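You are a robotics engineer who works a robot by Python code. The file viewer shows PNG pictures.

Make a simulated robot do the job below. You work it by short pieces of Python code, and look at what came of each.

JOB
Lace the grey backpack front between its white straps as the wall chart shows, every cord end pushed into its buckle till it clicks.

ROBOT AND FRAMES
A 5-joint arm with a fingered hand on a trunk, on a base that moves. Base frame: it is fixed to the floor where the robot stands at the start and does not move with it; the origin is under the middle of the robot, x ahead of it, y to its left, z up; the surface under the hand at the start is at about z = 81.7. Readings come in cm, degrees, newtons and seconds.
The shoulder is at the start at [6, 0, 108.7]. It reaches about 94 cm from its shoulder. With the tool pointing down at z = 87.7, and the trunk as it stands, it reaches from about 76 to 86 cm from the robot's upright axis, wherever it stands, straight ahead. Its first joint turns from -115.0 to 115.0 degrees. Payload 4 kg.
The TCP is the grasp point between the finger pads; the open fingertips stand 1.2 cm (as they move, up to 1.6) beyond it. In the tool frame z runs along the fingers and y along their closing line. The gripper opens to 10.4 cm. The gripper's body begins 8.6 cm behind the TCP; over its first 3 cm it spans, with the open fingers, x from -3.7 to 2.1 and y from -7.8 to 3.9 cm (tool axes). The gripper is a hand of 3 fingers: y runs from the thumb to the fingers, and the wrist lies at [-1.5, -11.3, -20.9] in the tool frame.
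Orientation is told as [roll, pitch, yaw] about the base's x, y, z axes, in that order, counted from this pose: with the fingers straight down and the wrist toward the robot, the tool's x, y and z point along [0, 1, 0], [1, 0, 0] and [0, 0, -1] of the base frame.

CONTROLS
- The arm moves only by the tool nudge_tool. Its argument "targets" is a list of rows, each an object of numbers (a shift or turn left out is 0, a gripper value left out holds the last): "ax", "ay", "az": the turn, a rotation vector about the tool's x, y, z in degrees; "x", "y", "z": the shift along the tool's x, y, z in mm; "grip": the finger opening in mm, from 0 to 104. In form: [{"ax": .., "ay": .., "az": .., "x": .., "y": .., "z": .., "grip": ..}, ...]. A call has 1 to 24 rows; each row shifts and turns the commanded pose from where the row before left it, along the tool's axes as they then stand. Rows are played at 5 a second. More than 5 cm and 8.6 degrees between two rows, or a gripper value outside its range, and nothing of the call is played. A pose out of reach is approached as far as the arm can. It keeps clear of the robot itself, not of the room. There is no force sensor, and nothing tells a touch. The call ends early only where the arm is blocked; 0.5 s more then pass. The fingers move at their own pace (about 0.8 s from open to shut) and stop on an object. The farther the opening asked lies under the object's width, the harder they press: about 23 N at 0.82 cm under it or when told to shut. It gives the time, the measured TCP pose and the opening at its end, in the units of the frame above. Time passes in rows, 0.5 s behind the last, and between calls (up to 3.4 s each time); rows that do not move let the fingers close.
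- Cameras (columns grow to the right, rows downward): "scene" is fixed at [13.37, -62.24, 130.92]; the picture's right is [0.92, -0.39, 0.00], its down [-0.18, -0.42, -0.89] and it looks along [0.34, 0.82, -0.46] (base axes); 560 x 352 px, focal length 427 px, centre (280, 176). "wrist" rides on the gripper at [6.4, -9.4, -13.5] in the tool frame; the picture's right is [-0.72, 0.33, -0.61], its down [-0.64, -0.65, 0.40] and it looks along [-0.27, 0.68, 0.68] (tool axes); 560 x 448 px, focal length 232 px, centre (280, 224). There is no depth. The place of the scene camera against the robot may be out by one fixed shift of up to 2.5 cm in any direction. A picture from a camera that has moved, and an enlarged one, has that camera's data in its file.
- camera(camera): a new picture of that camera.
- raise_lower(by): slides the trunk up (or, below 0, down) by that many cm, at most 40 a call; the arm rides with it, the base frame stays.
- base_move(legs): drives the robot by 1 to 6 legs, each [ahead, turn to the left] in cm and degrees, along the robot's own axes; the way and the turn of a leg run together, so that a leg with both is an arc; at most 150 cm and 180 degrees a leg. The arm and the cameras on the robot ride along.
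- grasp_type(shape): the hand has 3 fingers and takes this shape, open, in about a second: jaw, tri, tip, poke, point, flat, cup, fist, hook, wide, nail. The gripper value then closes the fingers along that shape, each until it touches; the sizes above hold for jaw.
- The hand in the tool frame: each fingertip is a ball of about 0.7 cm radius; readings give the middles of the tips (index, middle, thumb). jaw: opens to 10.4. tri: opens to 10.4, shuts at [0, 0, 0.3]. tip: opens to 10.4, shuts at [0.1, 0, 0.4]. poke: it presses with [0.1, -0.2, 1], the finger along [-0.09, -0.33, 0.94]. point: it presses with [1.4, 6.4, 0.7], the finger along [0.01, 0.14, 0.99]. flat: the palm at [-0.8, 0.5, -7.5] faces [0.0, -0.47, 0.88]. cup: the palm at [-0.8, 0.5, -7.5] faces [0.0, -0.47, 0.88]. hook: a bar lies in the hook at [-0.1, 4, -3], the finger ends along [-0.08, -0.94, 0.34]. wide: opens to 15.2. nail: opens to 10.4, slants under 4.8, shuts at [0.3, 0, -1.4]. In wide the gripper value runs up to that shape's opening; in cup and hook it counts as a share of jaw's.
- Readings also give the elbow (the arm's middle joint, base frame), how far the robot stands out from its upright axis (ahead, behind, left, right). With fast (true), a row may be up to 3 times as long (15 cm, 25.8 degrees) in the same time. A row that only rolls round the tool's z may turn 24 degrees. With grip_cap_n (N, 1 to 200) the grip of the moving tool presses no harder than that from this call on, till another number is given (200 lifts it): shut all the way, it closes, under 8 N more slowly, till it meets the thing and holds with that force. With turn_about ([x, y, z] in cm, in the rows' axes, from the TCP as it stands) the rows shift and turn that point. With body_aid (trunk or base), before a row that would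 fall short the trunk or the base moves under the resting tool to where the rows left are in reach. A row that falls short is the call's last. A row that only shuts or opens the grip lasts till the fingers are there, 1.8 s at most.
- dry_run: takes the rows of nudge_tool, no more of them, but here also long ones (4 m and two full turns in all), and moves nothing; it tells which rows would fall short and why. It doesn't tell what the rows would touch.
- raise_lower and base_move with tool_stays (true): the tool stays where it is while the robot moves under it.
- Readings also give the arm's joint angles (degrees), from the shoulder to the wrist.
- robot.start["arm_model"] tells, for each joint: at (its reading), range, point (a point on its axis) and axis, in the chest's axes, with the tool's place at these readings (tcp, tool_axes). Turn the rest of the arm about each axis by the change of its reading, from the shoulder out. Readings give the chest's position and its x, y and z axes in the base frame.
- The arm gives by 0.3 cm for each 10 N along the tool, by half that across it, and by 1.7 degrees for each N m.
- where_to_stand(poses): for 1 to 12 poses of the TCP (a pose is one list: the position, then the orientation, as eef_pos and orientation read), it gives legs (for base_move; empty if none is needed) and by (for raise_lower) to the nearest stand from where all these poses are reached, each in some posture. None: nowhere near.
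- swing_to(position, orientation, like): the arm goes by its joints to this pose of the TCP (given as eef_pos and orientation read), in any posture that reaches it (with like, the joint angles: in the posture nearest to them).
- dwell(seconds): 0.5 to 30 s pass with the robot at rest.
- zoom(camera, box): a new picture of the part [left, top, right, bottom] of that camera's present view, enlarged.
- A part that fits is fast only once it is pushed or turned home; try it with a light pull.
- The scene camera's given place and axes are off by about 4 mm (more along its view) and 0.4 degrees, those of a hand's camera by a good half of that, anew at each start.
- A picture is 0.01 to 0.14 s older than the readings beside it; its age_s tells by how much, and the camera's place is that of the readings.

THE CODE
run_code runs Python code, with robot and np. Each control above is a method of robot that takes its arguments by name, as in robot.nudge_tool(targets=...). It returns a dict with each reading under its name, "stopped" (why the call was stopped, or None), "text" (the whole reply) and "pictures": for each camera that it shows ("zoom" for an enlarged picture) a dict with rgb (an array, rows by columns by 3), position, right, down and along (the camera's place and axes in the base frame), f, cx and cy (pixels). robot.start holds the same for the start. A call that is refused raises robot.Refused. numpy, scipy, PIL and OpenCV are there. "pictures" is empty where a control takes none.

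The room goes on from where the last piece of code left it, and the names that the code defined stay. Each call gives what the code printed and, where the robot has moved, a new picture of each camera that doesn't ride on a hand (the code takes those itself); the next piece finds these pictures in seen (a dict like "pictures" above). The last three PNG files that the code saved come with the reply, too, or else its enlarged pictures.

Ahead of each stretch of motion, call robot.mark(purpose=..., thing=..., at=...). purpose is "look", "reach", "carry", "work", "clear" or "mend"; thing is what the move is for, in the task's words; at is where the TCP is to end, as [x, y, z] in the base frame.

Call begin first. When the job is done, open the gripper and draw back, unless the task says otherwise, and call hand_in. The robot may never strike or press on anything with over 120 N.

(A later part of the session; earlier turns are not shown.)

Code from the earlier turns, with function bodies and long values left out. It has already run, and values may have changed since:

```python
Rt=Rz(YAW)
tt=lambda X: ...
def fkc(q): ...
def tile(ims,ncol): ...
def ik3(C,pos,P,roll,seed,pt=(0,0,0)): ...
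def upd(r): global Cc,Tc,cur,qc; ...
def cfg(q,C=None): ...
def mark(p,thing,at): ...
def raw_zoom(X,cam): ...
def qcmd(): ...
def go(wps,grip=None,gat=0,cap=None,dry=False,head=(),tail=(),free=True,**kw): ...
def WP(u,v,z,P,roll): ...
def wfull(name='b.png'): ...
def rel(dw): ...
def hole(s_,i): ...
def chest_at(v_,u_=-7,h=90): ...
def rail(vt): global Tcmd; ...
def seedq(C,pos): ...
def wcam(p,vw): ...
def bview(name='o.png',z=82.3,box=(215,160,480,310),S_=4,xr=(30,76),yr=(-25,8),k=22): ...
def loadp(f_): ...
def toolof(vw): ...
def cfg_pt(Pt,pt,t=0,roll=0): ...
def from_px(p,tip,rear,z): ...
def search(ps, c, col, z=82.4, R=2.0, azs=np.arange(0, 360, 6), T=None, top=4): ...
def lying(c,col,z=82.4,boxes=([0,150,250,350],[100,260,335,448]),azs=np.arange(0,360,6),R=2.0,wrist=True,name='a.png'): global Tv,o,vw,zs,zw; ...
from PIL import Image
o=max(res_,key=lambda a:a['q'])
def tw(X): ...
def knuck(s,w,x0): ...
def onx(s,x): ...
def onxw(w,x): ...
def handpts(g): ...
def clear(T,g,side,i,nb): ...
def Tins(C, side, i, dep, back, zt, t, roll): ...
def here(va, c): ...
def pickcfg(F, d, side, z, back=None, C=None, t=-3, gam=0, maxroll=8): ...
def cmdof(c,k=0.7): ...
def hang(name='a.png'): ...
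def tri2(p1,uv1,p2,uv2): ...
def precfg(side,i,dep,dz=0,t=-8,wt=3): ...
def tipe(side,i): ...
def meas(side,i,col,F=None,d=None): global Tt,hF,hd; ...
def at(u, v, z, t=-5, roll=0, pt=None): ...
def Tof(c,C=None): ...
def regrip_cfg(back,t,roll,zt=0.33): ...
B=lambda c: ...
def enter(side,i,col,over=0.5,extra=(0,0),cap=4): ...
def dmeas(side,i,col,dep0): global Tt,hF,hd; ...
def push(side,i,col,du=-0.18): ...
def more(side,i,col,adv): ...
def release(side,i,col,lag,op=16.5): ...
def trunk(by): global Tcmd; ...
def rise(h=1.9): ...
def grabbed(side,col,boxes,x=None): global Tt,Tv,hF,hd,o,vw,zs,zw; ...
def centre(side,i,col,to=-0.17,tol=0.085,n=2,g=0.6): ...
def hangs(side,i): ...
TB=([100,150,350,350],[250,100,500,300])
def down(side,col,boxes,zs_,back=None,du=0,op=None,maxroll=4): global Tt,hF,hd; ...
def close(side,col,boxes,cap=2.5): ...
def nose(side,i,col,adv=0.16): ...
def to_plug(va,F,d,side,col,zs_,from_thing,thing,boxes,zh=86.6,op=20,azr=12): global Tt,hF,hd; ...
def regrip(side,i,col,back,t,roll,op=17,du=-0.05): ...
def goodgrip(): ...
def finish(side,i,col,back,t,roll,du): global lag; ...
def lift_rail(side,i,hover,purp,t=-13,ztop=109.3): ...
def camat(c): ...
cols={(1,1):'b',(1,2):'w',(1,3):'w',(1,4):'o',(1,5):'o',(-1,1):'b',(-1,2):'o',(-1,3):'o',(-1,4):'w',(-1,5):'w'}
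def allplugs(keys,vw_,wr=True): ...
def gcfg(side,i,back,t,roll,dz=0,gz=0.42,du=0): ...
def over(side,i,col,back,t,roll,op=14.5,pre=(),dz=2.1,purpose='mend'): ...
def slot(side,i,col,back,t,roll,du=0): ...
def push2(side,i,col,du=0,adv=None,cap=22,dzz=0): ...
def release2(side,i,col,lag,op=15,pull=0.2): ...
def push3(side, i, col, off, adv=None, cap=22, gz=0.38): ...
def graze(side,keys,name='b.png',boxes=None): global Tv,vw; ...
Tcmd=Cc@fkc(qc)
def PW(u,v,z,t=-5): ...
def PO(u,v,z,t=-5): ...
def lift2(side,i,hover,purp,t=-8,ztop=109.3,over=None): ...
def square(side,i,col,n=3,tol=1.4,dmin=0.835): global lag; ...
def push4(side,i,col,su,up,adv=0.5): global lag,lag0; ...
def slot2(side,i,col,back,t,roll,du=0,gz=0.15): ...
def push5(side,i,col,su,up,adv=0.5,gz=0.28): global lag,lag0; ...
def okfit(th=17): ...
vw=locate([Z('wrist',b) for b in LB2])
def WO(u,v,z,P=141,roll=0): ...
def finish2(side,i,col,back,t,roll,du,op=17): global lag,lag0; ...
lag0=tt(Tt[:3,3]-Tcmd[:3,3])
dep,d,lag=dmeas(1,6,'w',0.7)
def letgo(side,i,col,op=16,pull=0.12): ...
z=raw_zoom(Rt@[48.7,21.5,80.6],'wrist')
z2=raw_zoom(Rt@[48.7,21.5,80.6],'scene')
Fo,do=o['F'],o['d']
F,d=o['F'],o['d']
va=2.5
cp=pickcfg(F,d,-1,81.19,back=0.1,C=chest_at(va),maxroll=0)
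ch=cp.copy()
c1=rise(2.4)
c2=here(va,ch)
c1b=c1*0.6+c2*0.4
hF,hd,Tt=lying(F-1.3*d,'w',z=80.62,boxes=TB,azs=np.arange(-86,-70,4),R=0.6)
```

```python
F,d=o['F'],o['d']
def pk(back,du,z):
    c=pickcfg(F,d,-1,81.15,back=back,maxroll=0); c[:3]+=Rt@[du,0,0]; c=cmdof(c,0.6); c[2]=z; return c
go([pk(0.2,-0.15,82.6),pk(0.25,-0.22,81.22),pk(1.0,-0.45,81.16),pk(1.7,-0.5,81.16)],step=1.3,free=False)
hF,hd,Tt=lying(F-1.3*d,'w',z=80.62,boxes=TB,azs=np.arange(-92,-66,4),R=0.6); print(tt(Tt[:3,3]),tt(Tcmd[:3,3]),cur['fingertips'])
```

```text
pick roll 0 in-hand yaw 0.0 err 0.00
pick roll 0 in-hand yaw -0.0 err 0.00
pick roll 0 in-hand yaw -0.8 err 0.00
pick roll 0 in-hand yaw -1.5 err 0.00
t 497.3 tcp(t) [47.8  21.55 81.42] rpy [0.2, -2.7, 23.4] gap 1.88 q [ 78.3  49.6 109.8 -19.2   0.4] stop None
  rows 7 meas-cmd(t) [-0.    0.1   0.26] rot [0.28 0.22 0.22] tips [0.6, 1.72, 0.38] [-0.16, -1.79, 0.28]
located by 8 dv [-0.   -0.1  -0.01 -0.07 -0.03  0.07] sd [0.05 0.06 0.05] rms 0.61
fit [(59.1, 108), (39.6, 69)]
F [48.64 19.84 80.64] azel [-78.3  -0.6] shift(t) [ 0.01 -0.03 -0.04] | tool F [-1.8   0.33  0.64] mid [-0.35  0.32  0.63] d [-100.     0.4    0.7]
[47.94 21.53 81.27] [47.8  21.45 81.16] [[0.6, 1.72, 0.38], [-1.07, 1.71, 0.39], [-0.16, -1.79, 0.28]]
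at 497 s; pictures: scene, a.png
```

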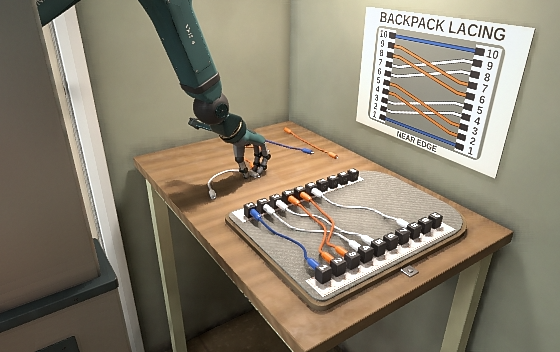

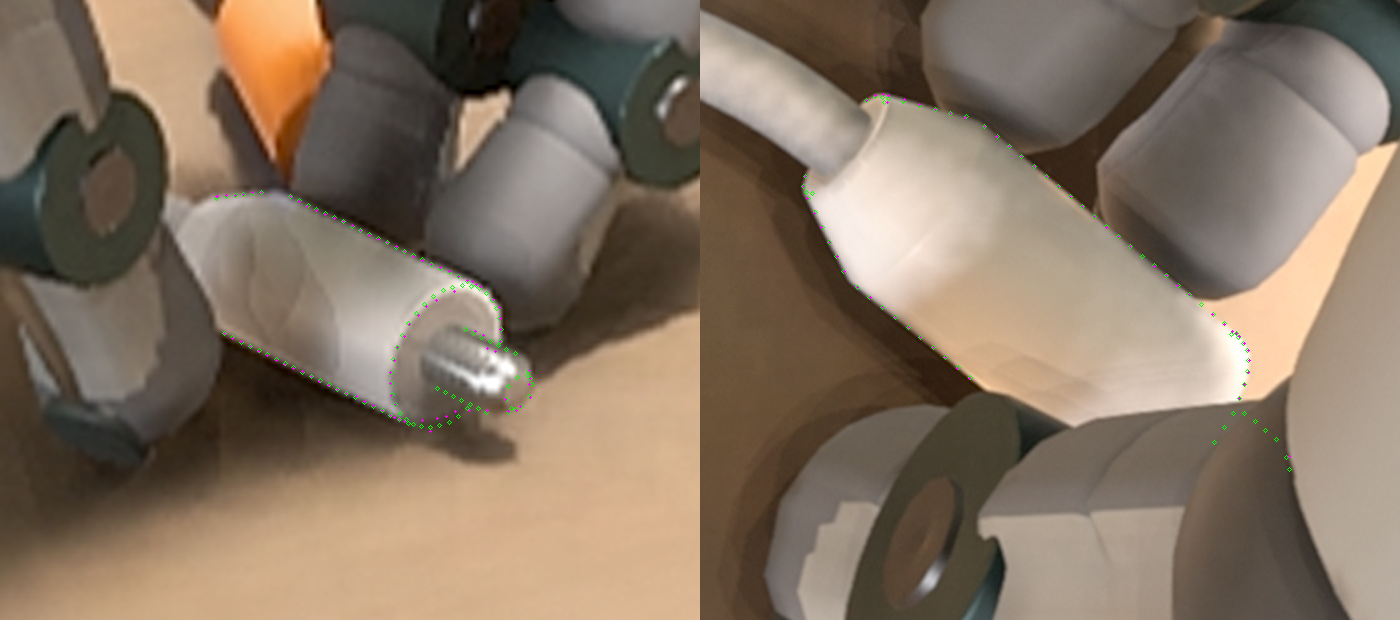

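```python
go([rel(Tt[:3,:3]@[-0.1,0.15,0.03])],step=0.6,ease=False,free=False,tail=[dict(grip=0)],cap=2.5)
grabbed(-1,'w',TB,-1.7); goodgrip()
```

```text
t 498.6 tcp(t) [47.84 21.54 81.43] rpy [0.2, -2.5, 23.3] gap 0.6 q [ 78.4  49.7 109.7 -18.9   0.4] stop None
  rows 2 meas-cmd(t) [-0.14  0.18  0.29] rot [0.48 0.12 0.28] tips [0.65, 0.96, 0.35] [0.04, -1.35, 0.47]
located by 8 dv [ 0.   -0.   -0.03 -0.05 -0.01 -0.03] sd [0.05 0.06 0.05] rms 0.52
fit [(53.7, 99), (24.1, 38)] q 57 sd [0.02 0.05 0.03 0.43 0.44]
fit [(53.0, 99), (24.2, 38)] q 57 sd [0.02 0.05 0.03 0.44 0.45]
fit [(52.9, 99), (25.3, 39)] q 57 sd [0.02 0.05 0.03 0.43 0.43]
F [48.12 19.72 80.63] azel [-77.9  -0.9] shift(t) [ 0.03  0.   -0.  ] | tool F [-1.82 -0.2   0.71] mid [-0.37 -0.22  0.69] d [-100.     1.1    1.2]
[47.92 21.53 81.35] [47.97 21.36 81.14] [[0.65, 0.96, 0.35], [-1.07, 1.01, 0.4], [0.04, -1.35, 0.47]]
grip ok True
at 499 s; pictures: scene, a.png
```

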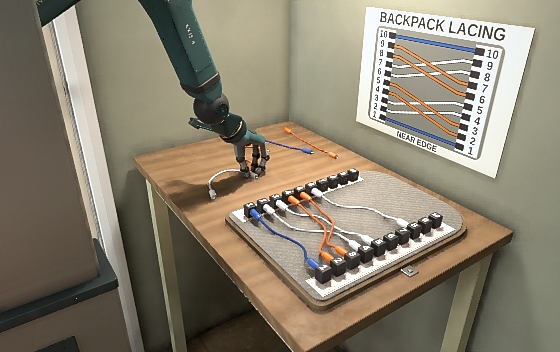

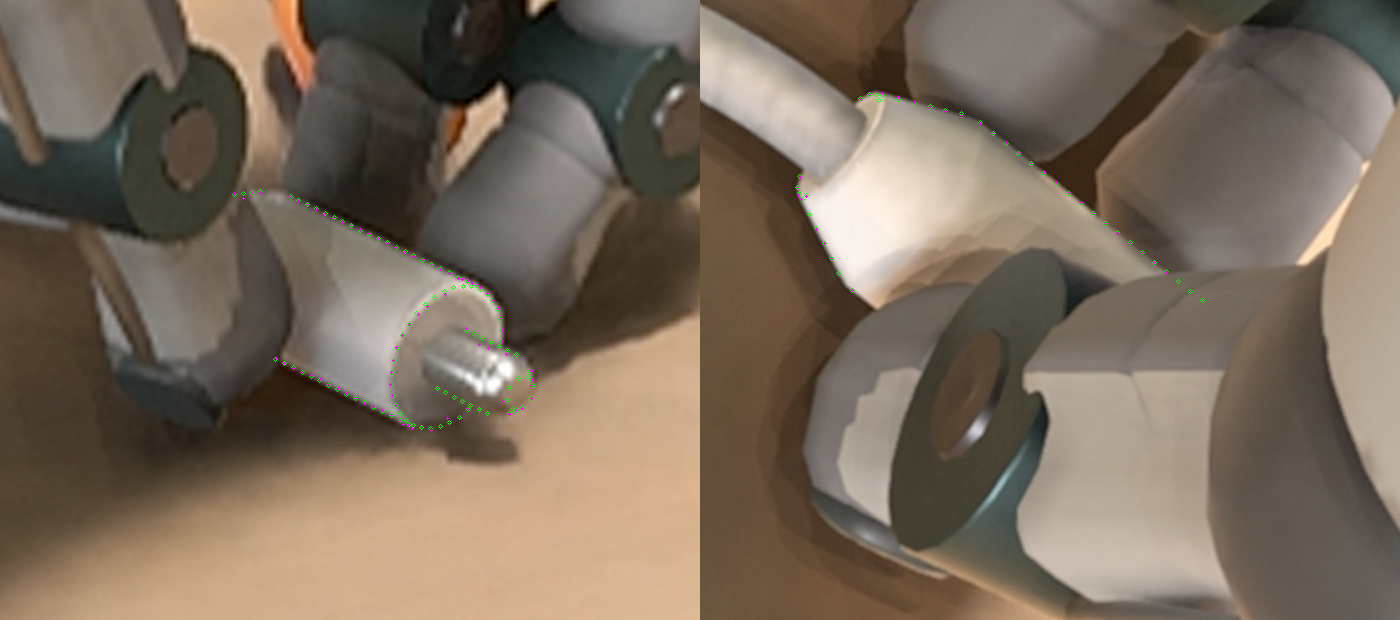

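```python
lift2(-1,9,(63.2,-1.8),'white cord for L7-R9',t=-3,over=(42,21))
```

```text
-22.980960509267913 0.006757242236394693
t 502.6 tcp(t) [ 63.12  23.61 109.37] rpy [0.1, -3.0, 22.7] gap 0.6 q [79.2 40.2 69.4 30.5  0.1] stop None
  rows 17 meas-cmd(t) [ 0.13 -0.1   0.03] rot [0.02 0.08 0.35] tips [0.65, 0.96, 0.35] [-0.02, -1.36, 0.36]
gap 0.6
base [ -7.13 -22.94  89.98] asked -23.3 -0.2 meas-cmd [ 0.1  -0.2  -0.09]
t 505.0 tcp(t) [ 63.11  -2.   109.33] rpy [0.0, -3.1, 22.5] gap 0.6 q [79.2 40.2 69.5 30.4  0.1] stop None
at 505 s; pictures: scene
```

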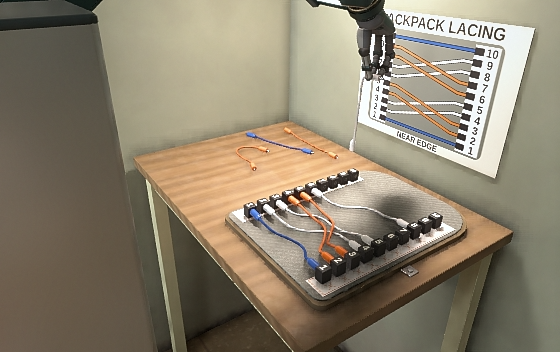

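```python
z1,z2=hang('a.png'); print(tt(Tc[:3,3]),tt(Tc[:3,3]+Tc[:3,0]*2.4), cur['finger_gap'])
bview('o.png')
```

```text
[ 63.11  -2.   109.33] [ 62.67   0.36 109.33] 0.6
at 509 s; pictures: a.png, o.png
```

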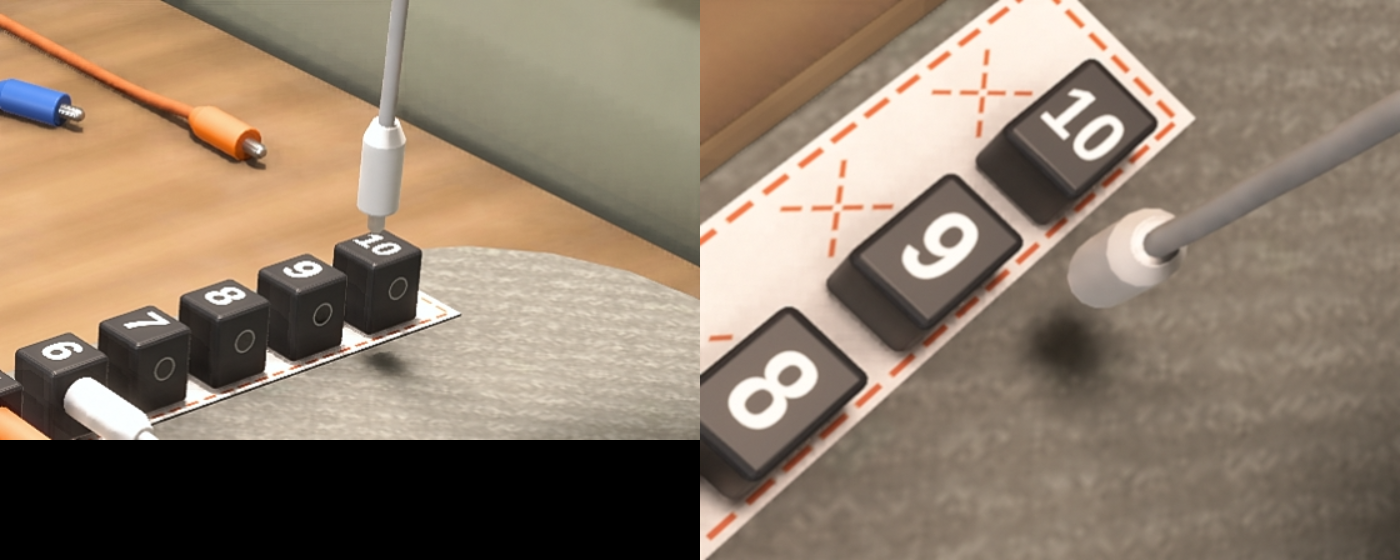

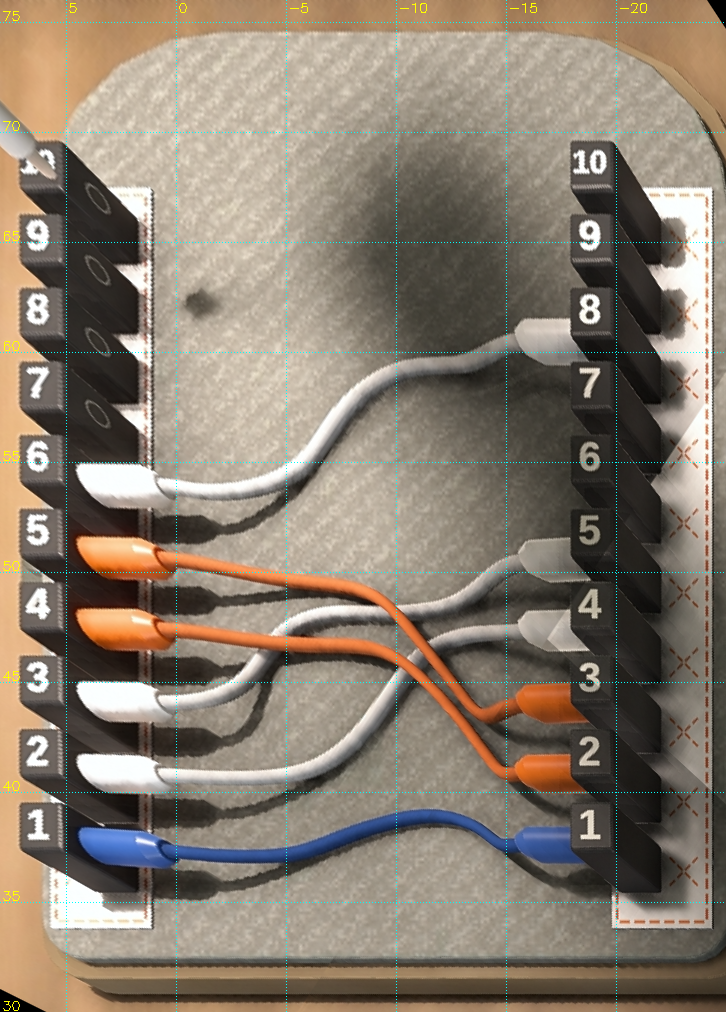

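```python
X,e=tri2(z1,np.array([378,208])/1.25,z2,np.array([1100-700,278])/1.25); print(tt(X),e)
z1,z2=hang('a.png')
```

```text
[62.94  0.94 87.34] [-3.59  0.77  1.88 -0.14]
at 509 s; pictures: a.png
```

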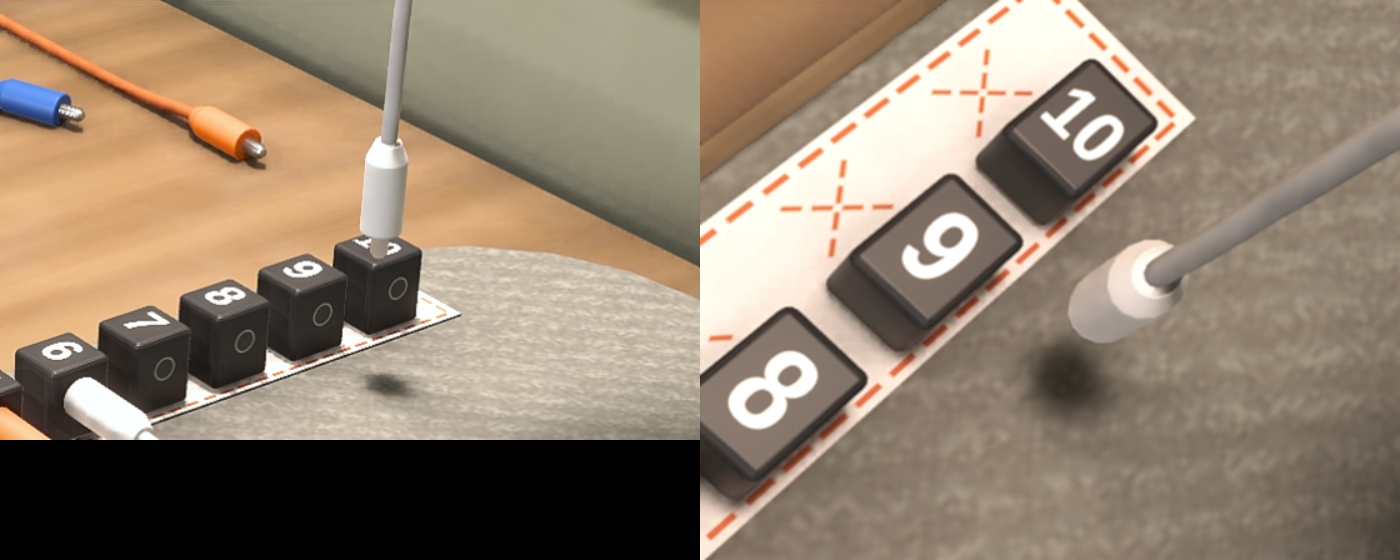

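```python
X,e=tri2(z1,np.array([381,229])/1.25,z2,np.array([1101-700,312])/1.25); print(tt(X),e)
z1,z2=hang('a.png')
```

```text
[62.7   0.48 86.89] [-3.15  0.68  1.66 -0.12]
at 509 s; pictures: a.png
```

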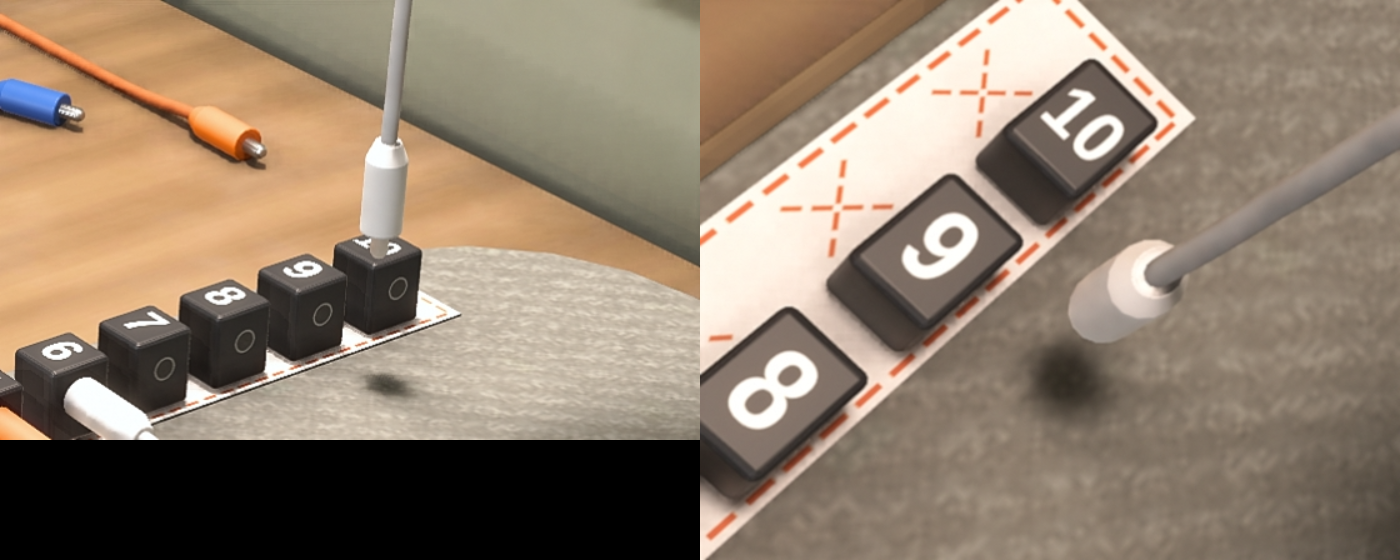

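```python
c5=precfg(-1,9,-0.5,2.3,t=-3); c6=precfg(-1,9,-0.5,-0.0,t=-3); print(tt(c5[:3]),c5[3:],precfg.m)
W=[WP(63.1,-2.3,105.3,140,0),WP(63.05,-4.4,104.6,140,0),WP(63.0,-6.8,103.1,140,0),WP(63.0,-9.6,100.8,140,0),WP(63.3,-13.8,97,140,0),WP(66.0,-17.6,91.5,140,0),WP(65.5,-17.5,88,140,0),c5,c6]
go(W,step=1.9,free=False); meas(-1,9,'w'); wfull('b.png')
```

```text
[ 62.52 -16.6   86.33] [139.98  -0.88] 0.02950527665844178
t 513.7 tcp(t) [ 62.55 -16.69  83.77] rpy [0.0, -3.1, 11.2] gap 0.54 q [90.9 59.4 79.9  0.6 -0.4] stop None
  rows 20 meas-cmd(t) [ 0.02 -0.09 -0.26] rot [-0.1   0.61  0.5 ] tips [0.52, 0.94, 0.39] [-0.02, -1.36, 0.36]
located by 5 dv [ 0.06 -0.04  0.01 -0.09  0.04 -0.01] sd [0.02 0.01 0.02] rms 0.72
fit [(30.9, 55), (22.6, 39)] q 39 sd [0.02 0.02 0.02 0.51 0.56]
F [ 62.37 -18.47  83.06] azel [-90.4   2. ] shift(t) [ 0. -0.  0.] | tool F [-1.86 -0.15  0.74] mid [-0.41 -0.16  0.78] d [-100.     0.5   -3. ]
pin tip: du 0.01 dz -0.24 depth -0.45  angle 2.0
  true-cmd [-0.02 -0.01 -0.23] [[0.52, 0.94, 0.39], [-1.07, 1.01, 0.4], [-0.02, -1.36, 0.36]]
at 514 s; pictures: scene, a.png, b.png
```

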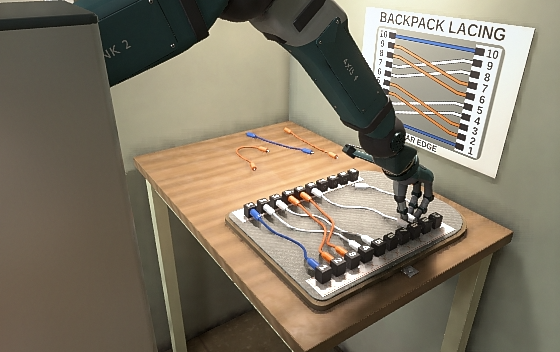

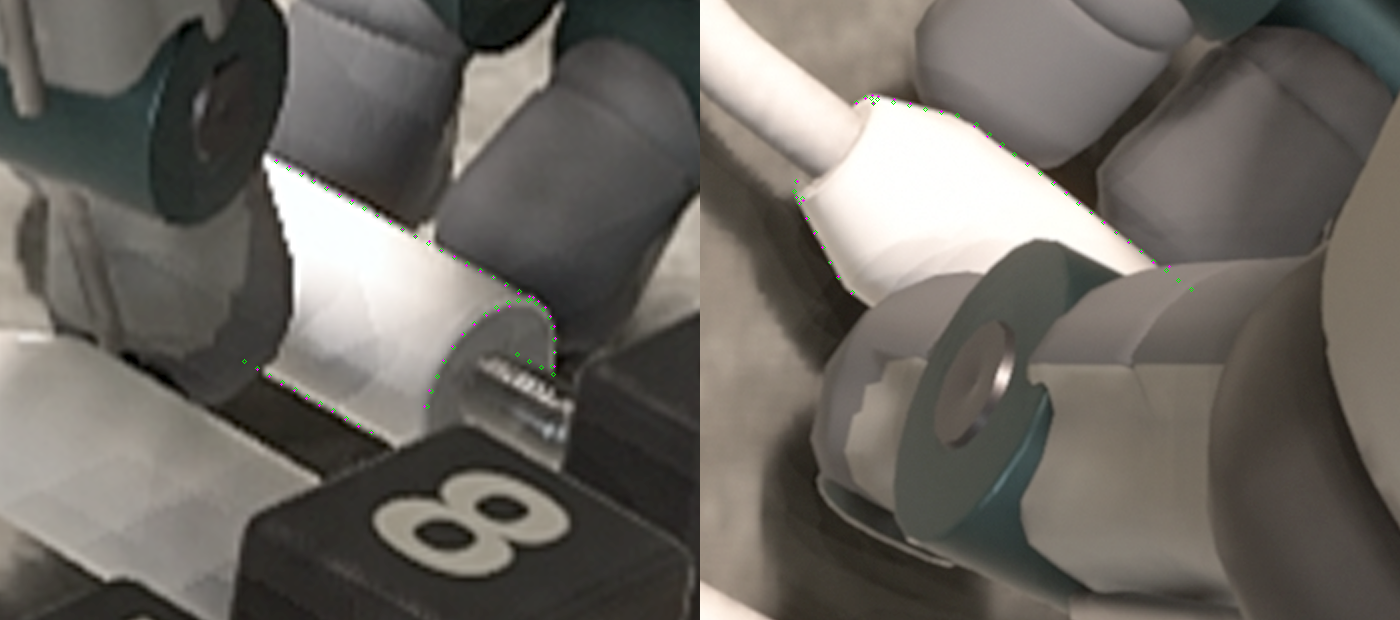

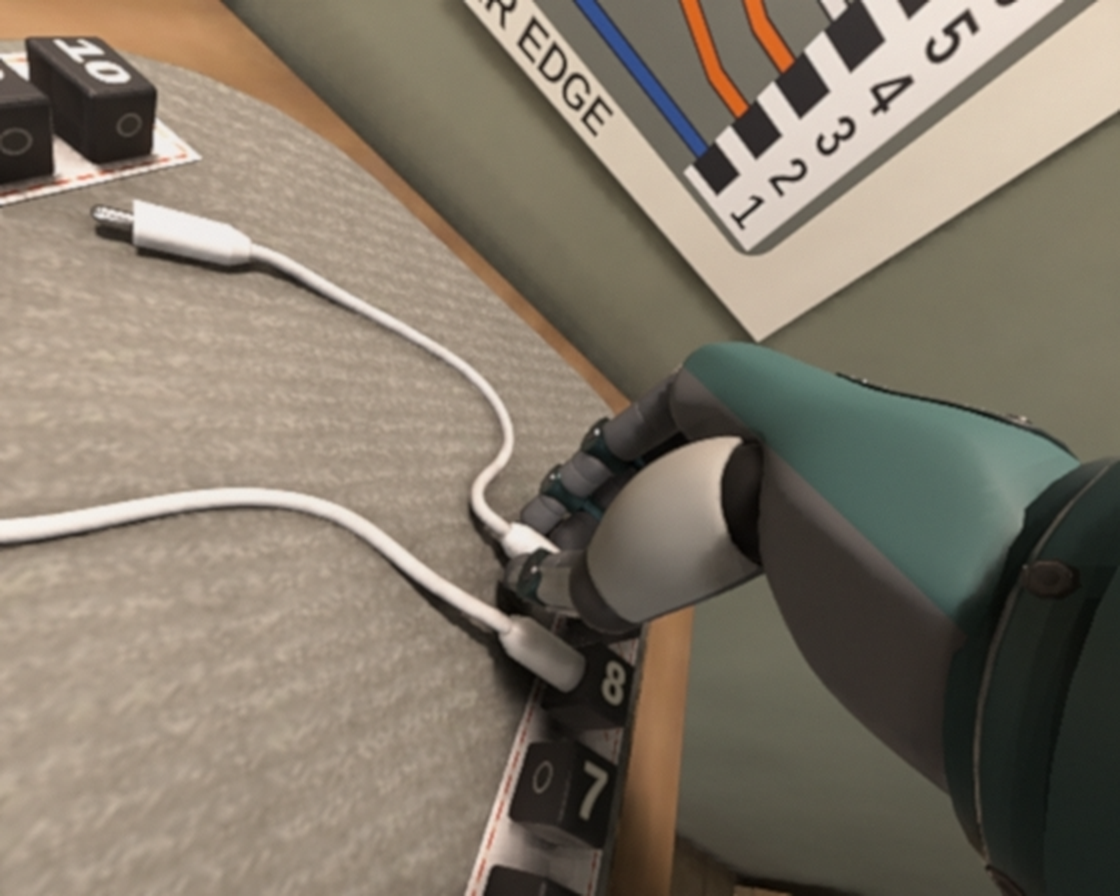

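```python
H,dH=hole(-1,9); mark('work','white cord end into buckle R9',H-1.9*dH+[0,0,0.7])
if centre(-1,9,'w',tol=0.09,g=0.8): enter(-1,9,'w',over=0.24,cap=3)
```

```text
t 514.9 tcp(t) [ 62.48 -17.06  83.97] rpy [-0.6, -2.9, 11.3] gap 0.54 q [91.2 59.3 79.6  1.2 -0.8] stop None
  rows 2 meas-cmd(t) [-0.05 -0.18 -0.23] rot [0.1  0.01 0.17] tips [0.52, 0.94, 0.39] [-0.02, -1.36, 0.36]
located by 5 dv [ 0.    0.1  -0.08 -0.08  0.05 -0.04] sd [0.02 0.01 0.02] rms 0.78
fit [(27.6, 48), (20.7, 39)] q 35 sd [0.02 0.02 0.02 0.65 0.75]
F [ 62.42 -18.79  83.25] azel [-90.2   2. ] shift(t) [ 0. -0.  0.] | tool F [-1.86 -0.15  0.74] mid [-0.41 -0.16  0.78] d [-100.     0.7   -2.5]
pin tip: du 0.06 dz -0.05 depth -0.13  angle 2.0
  true-cmd [ 0.02 -0.05 -0.21] [[0.52, 0.94, 0.39], [-1.07, 1.01, 0.4], [-0.02, -1.36, 0.36]]
t 515.6 tcp(t) [ 62.46 -17.26  83.92] rpy [-0.6, -2.8, 11.2] gap 0.56 q [91.5 59.2 79.7  1.2 -1. ] stop None
  rows 2 meas-cmd(t) [-0.02 -0.01 -0.29] rot [ 0.2   0.02 -0.03] tips [0.56, 0.96, 0.45] [-0.02, -1.36, 0.36]
located by 5 dv [ 0.12 -0.03  0.04 -0.09  0.05 -0.07] sd [0.02 0.01 0.02] rms 0.82
fit [(25.3, 42), (19.9, 41)] q 33 sd [0.02 0.02 0.02 0.72 0.89]
F [ 62.37 -18.98  83.29] azel [-89.4   0.7] shift(t) [-0.  0. -0.] | tool F [-1.76 -0.14  0.81] mid [-0.31 -0.18  0.8 ] d [-100.     2.3    0.1]
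pin tip: du 0.03 dz -0.03 depth 0.06  angle 1.0
  true-cmd [ 0.02  0.04 -0.13] [[0.56, 0.96, 0.45], [-1.07, 1.01, 0.4], [-0.02, -1.36, 0.36]]
at 516 s; pictures: scene, a.png
```

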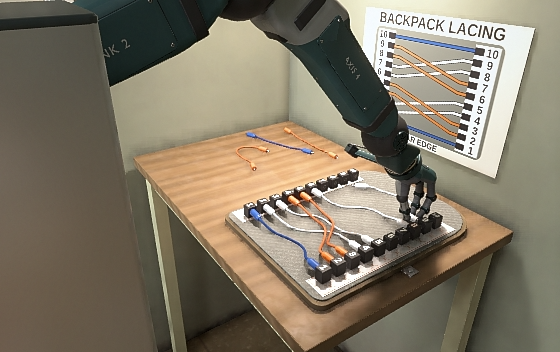

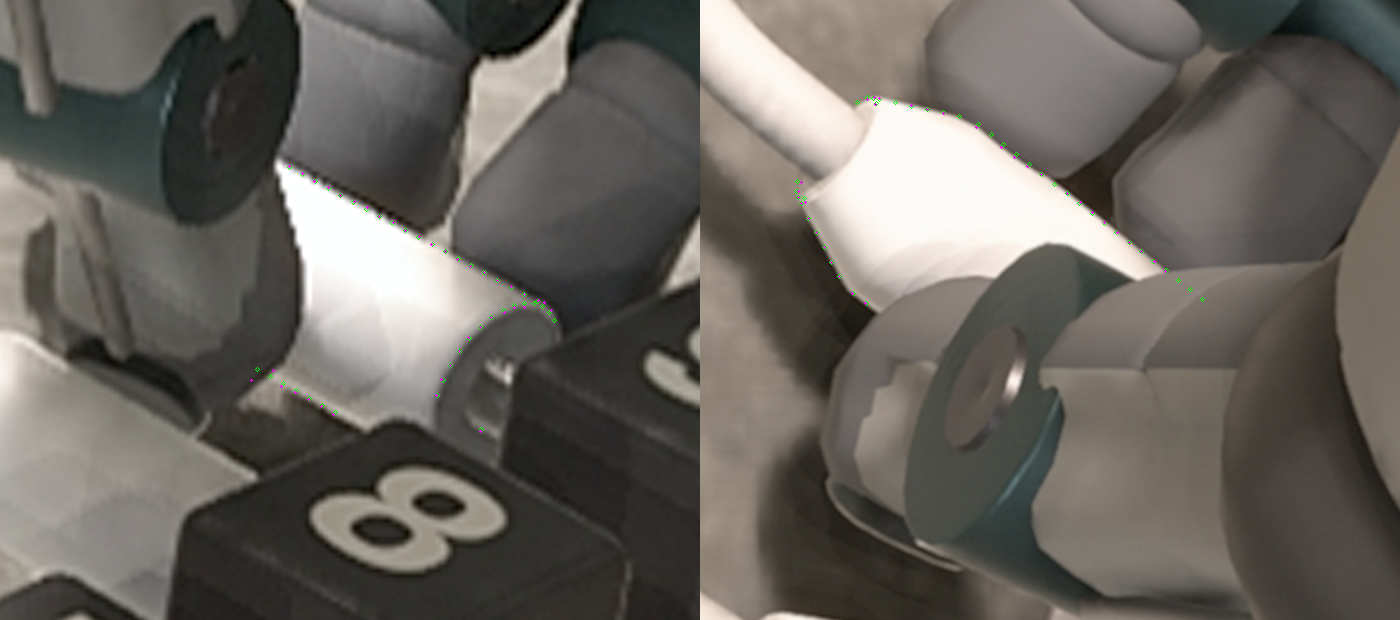

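```python
go([rel(Rt@[-0.02,-0.2,0.06])],step=0.12,ease=False,free=False); meas(-1,9,'w',H+(0.15-.88)*dH,o['d'])
```

```text
t 516.2 tcp(t) [ 62.43 -17.51  84.03] rpy [-0.5, -2.9, 10.9] gap 0.56 q [91.6 59.1 79.8  1.2 -0.7] stop None
  rows 2 meas-cmd(t) [-0.02 -0.06 -0.24] rot [0.1  0.12 0.1 ] tips [0.56, 0.96, 0.45] [0.15, -1.41, 0.32]
located by 4 dv [ 0.07 -0.02 -0.04 -0.01  0.06 -0.05] sd [0.02 0.01 0.02] rms 0.54
fit [(24.7, 41), (21.7, 39)] q 34 sd [0.02 0.02 0.02 0.72 0.86]
F [ 62.35 -19.08  83.3 ] azel [-89.7   2.1] shift(t) [ 0. -0. -0.] | tool F [-1.7  -0.16  0.75] mid [-0.25 -0.19  0.79] d [-99.9   2.5  -2.9]
pin tip: du 0.00 dz 0.01 depth 0.16  angle 2.2
  true-cmd [ 0.04  0.07 -0.23] [[0.56, 0.96, 0.45], [-1.07, 1.01, 0.4], [0.15, -1.41, 0.32]]
at 516 s; pictures: scene, a.png
```

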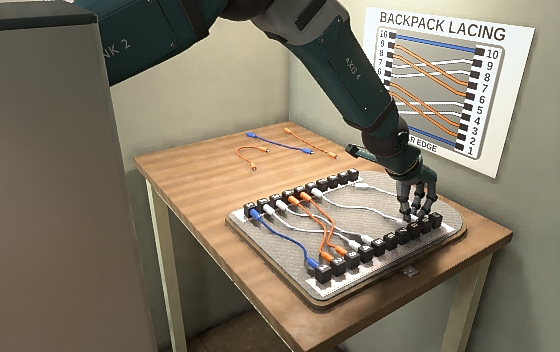

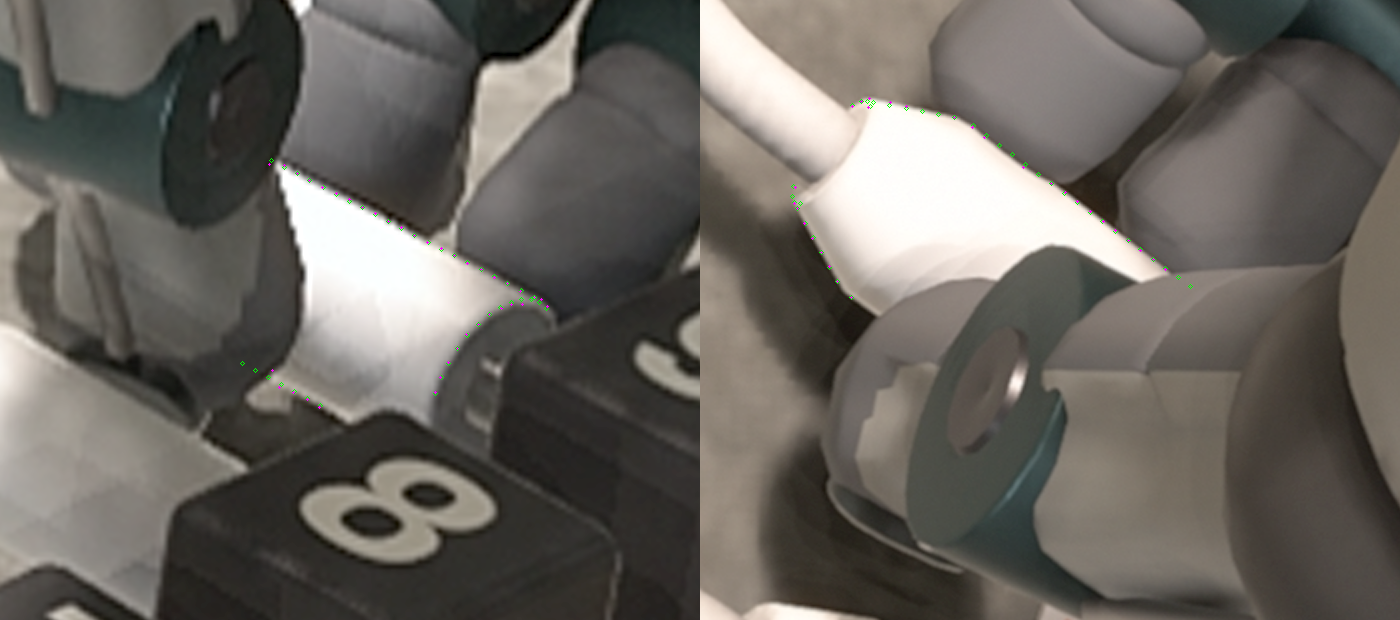

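```python
def regrip2(side,i,col,back,t,roll,op=16,du=0.0,gz=0.25,pre=0.0):
    b=0.8*(Tt[:3,3]-Tcmd[:3,3]); b=Rt@(tt(b)*[1,0,1])
    H,dH=hole(side,i); X=o['F']-back*(0.7*o['d']+0.3*dH)+Rt@[du,0,0]; q,e=ik3(Cc,X,143+t,roll,qc,pt=(0,0,gz)); c=cfg(q); c[:3]-=b
    if pre: go([rel(Rt@[0,side*pre,0.03])],step=0.2,ease=False,free=False,tail=[{},dict(grip=op)]); head=[]
    else: head=[dict(grip=op)]
    cm=cfg(qcmd())*0.35+c*0.65; cm[2]+=0.08
    go([cm,c],step=0.35,astep=3,ease=False,head=head,free=False); meas(side,i,col,o['F'],o['d'])
def push6(side,i,col,du,gz=0.28,over=0.5):
    # close round the hanging plug, level it, push it home
    global lag0,lag
    lag0=tt(Tt[:3,3]-Tcmd[:3,3]); dep=tipe(side,i)[1]; d=tt(o['d']); mid=hF-(1.6 if side>0 else 2.1)*hd
    e=tt(Tt[:3,:3]@np.array([0,mid[1]+0.05,mid[2]-gz])); h=np.array([e[0]*0.7,0,e[2]*0.9]); head=[]
    if np.abs(h).max()>0.07: go([rel(Rt@h)],step=0.4,ease=False,free=False,cap=22,tail=[dict(grip=0)])
    else: head=[dict(grip=0)]
    up=np.clip(d[2]*3.0,-0.2,0.42); su=np.clip(d[0]*2.6,-0.25,0.25)+du; adv=0.86-dep+over
    go([rel(Rt@[su*0.8,side*0.2,up*0.9]),rel(Rt@[su,side*0.5,up]),rel(Rt@[su,side*adv,up])],step=0.25,ease=False,free=False,head=head,cap=22)
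    dep,d,lag=dmeas(side,i,col,0.75); print('lag',lag-lag0); return dep
regrip2(-1,9,'w',2.3,-3,-5,pre=0.1)
```

```text
t 517.6 tcp(t) [ 62.59 -17.75  84.08] rpy [-0.5, -2.9, 10.8] gap 1.34 q [91.8 59.  79.8  1.2 -0.8] stop None
  rows 3 meas-cmd(t) [ 0.14 -0.2  -0.22] rot [0.1  0.13 0.11] tips [0.56, 1.62, 0.37] [0.07, -1.66, 0.39]
t 518.7 tcp(t) [ 62.35 -16.85  83.44] rpy [-3.0, -2.7, 14.7] gap 1.29 q [90.9 59.7 79.8  0.6 -4.7] stop None
  rows 3 meas-cmd(t) [ 0.06 -0.08 -0.23] rot [0.19 0.2  0.31] tips [0.61, 1.51, 0.45] [0.16, -1.63, 0.4]
located by 5 dv [ 0.04 -0.05 -0.07 -0.02  0.06  0.  ] sd [0.01 0.01 0.02] rms 0.52
fit [(29.9, 50), (22.4, 44)] q 38 sd [0.02 0.02 0.02 0.47 0.43]
F [ 62.37 -19.1   83.25] azel [-88.7   3.6] shift(t) [ 0.01 -0.01  0.01] | tool F [-2.26 -0.1   0.32] mid [-0.81 -0.07  0.34] d [-100.    -2.4   -1.2]
pin tip: du 0.03 dz -0.03 depth 0.17  angle 3.8
  true-cmd [ 0.06 -0.05 -0.22] [[0.61, 1.51, 0.45], [-1.08, 1.55, 0.44], [0.16, -1.63, 0.4]]
at 519 s; pictures: scene, a.png
```

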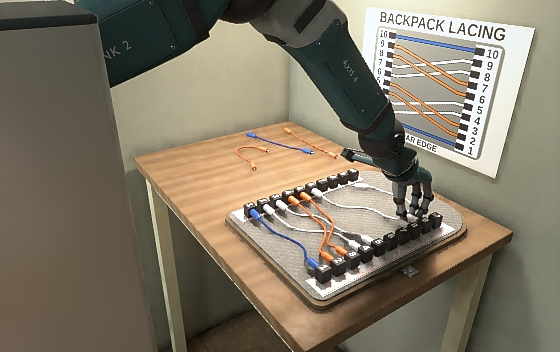

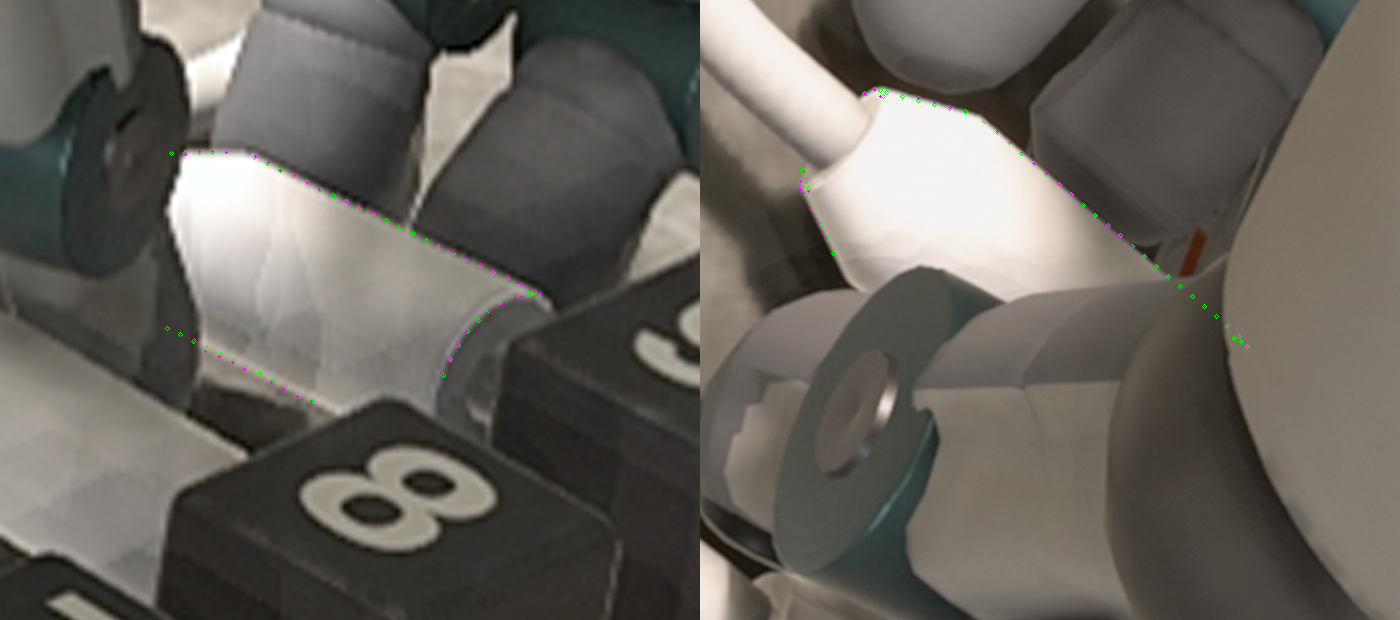

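```python
dep=push6(-1,9,'w',-0.15)
if dep>0.3: print(square(-1,9,'w',dmin=0.825))
```

```text
t 520.7 tcp(t) [ 62.13 -17.34  83.59] rpy [-3.0, -2.7, 14.1] gap 0.41 q [91.5 59.2 80.4  0.6 -4.6] stop None
  rows 7 meas-cmd(t) [-0.07  0.62 -0.27] rot [ 0.17  0.22 -0.07] tips [0.89, 0.89, 0.4] [-0.05, -0.94, 0.36]
located by 5 dv [ 0.07  0.07 -0.08 -0.01  0.1  -0.  ] sd [0.01 0.01 0.02] rms 0.57
fit [(10.2, 21), (17.2, 28)] q 20 sd [0.03 0.02 0.02 0.82 0.78]
F [ 62.37 -19.77  83.33] azel [-89.6  -1.5] shift(t) [ 0.01 -0.    0.01] | tool F [-2.35  0.1   0.45] mid [-0.9   0.15  0.34] d [-99.6  -3.4   7.7]
pin tip: du 0.02 dz -0.02 depth 0.85  angle 1.6
  true-cmd [-0.03  0.54 -0.2 ] [[0.89, 0.89, 0.4], [-1.11, 1.24, 0.38], [-0.05, -0.94, 0.36]]
lag [-0.09  0.6   0.02]
t 521.1 tcp(t) [ 62.2  -17.34  83.54] rpy [-3.0, -2.7, 14.1] gap 0.41 q [91.5 59.3 80.2  0.7 -4.6] stop None
  rows 1 meas-cmd(t) [-0.02  0.6  -0.24] rot [ 0.16  0.28 -0.11] tips [0.89, 0.89, 0.4] [-0.05, -0.94, 0.36]
located by 5 dv [ 0.08  0.07 -0.07 -0.02  0.1   0.01] sd [0.01 0.01 0.02] rms 0.55
fit [(9.4, 20), (17.5, 29)] q 20 sd [0.03 0.02 0.02 0.68 0.77]
F [ 62.37 -19.78  83.32] azel [-89.3  -0.9] shift(t) [-0. -0. -0.] | tool F [-2.35  0.09  0.4 ] mid [-0.91  0.13  0.3 ] d [-99.7  -2.8   6.6]
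pin tip: du 0.03 dz -0.02 depth 0.86  angle 1.1
  true-cmd [-0.05  0.52 -0.18] [[0.89, 0.89, 0.4], [-1.11, 1.24, 0.38], [-0.05, -0.94, 0.36]]
True
at 521 s; pictures: scene, a.png
```

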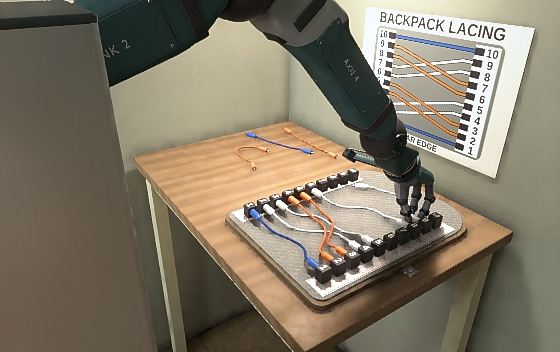

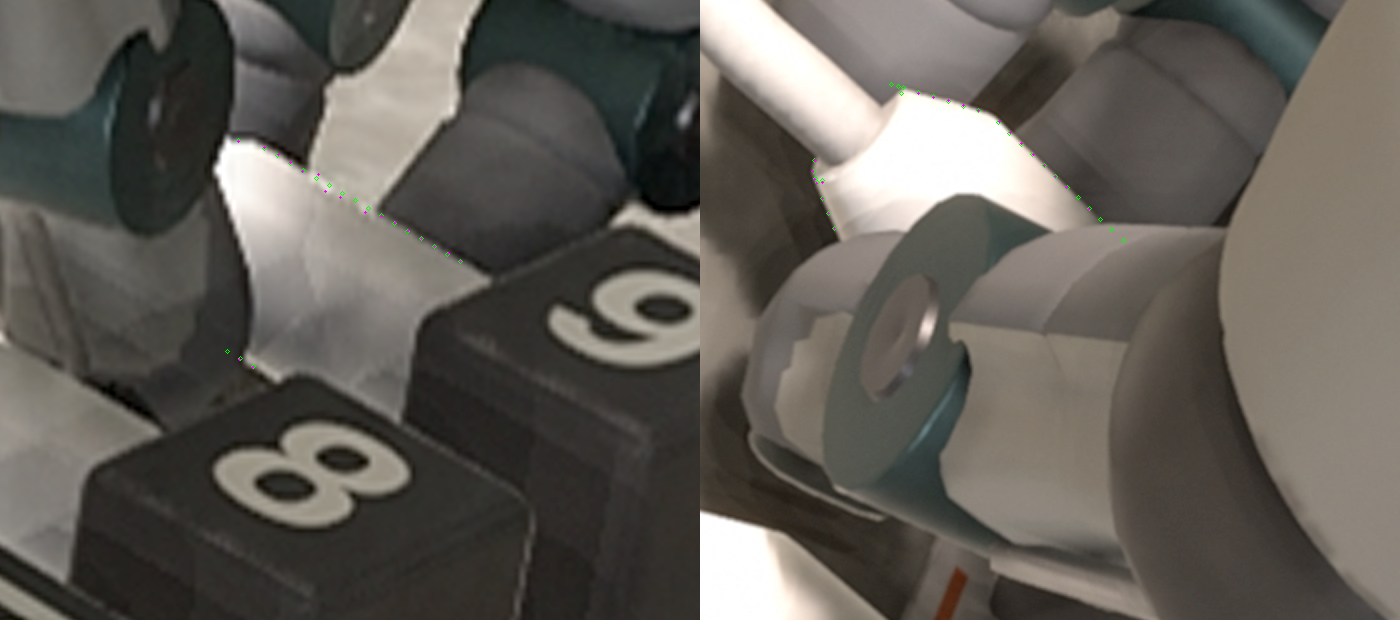

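```python
print(letgo(-1,9,'w')); Image.open('a.png').save('b.png')
z=raw_zoom(Rt@[63.5,-1.0,82.4],'wrist'); p=wcam(z,vw)
bview('o.png',z=82.2,xr=(50,74),yr=(-20,5),k=36)
lying(Rt@[63.5,-1.0,82.4],'w',z=82.39,wrist=False,azs=np.arange(100,160,5),R=1.6); F,d=o['F'],o['d']
```

```text
t 522.4 tcp(t) [ 62.16 -17.26  83.74] rpy [-3.0, -2.6, 14.3] gap 1.68 q [91.2 59.2 80.1  0.9 -4.6] stop None
  rows 4 meas-cmd(t) [-0.1  -0.01 -0.04] rot [0.28 0.27 0.25] tips [0.58, 1.58, 0.42] [0.01, -1.48, 0.34]
located by 5 dv [ 0.03 -0.03 -0.15 -0.01  0.1  -0.02] sd [0.01 0.01 0.02] rms 0.60
fit [(18.6, 32), (21.5, 37)] q 30 sd [0.02 0.02 0.02 0.56 0.58]
F [ 62.36 -19.77  83.33] azel [-89.7  -1.3] shift(t) [0.01 0.   0.01] | tool F [-2.49  0.01  0.52] mid [-1.05  0.07  0.41] d [-99.7  -3.8   7.1]
pin tip: du 0.01 dz -0.02 depth 0.85  angle 1.4
  true-cmd [-0.04 -0.02 -0.06] [[0.58, 1.58, 0.42], [-1.09, 1.53, 0.39], [0.01, -1.48, 0.34]]
(np.float64(0.8487707454884584), array([ 0.01, -1.  , -0.02]), array([-0.04, -0.02, -0.06]))
fit [(67.8, 106)]
F [63.32 -0.16 82.4 ] azel [134.7  -0.7] shift(t) [0. 0. 0.] | tool F [17.08  1.82  0.53] mid [16.01  2.8   0.61] d [ 73.8 -67.3  -5.7]
at 522 s; pictures: scene, b.png, o.png, a.png
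```

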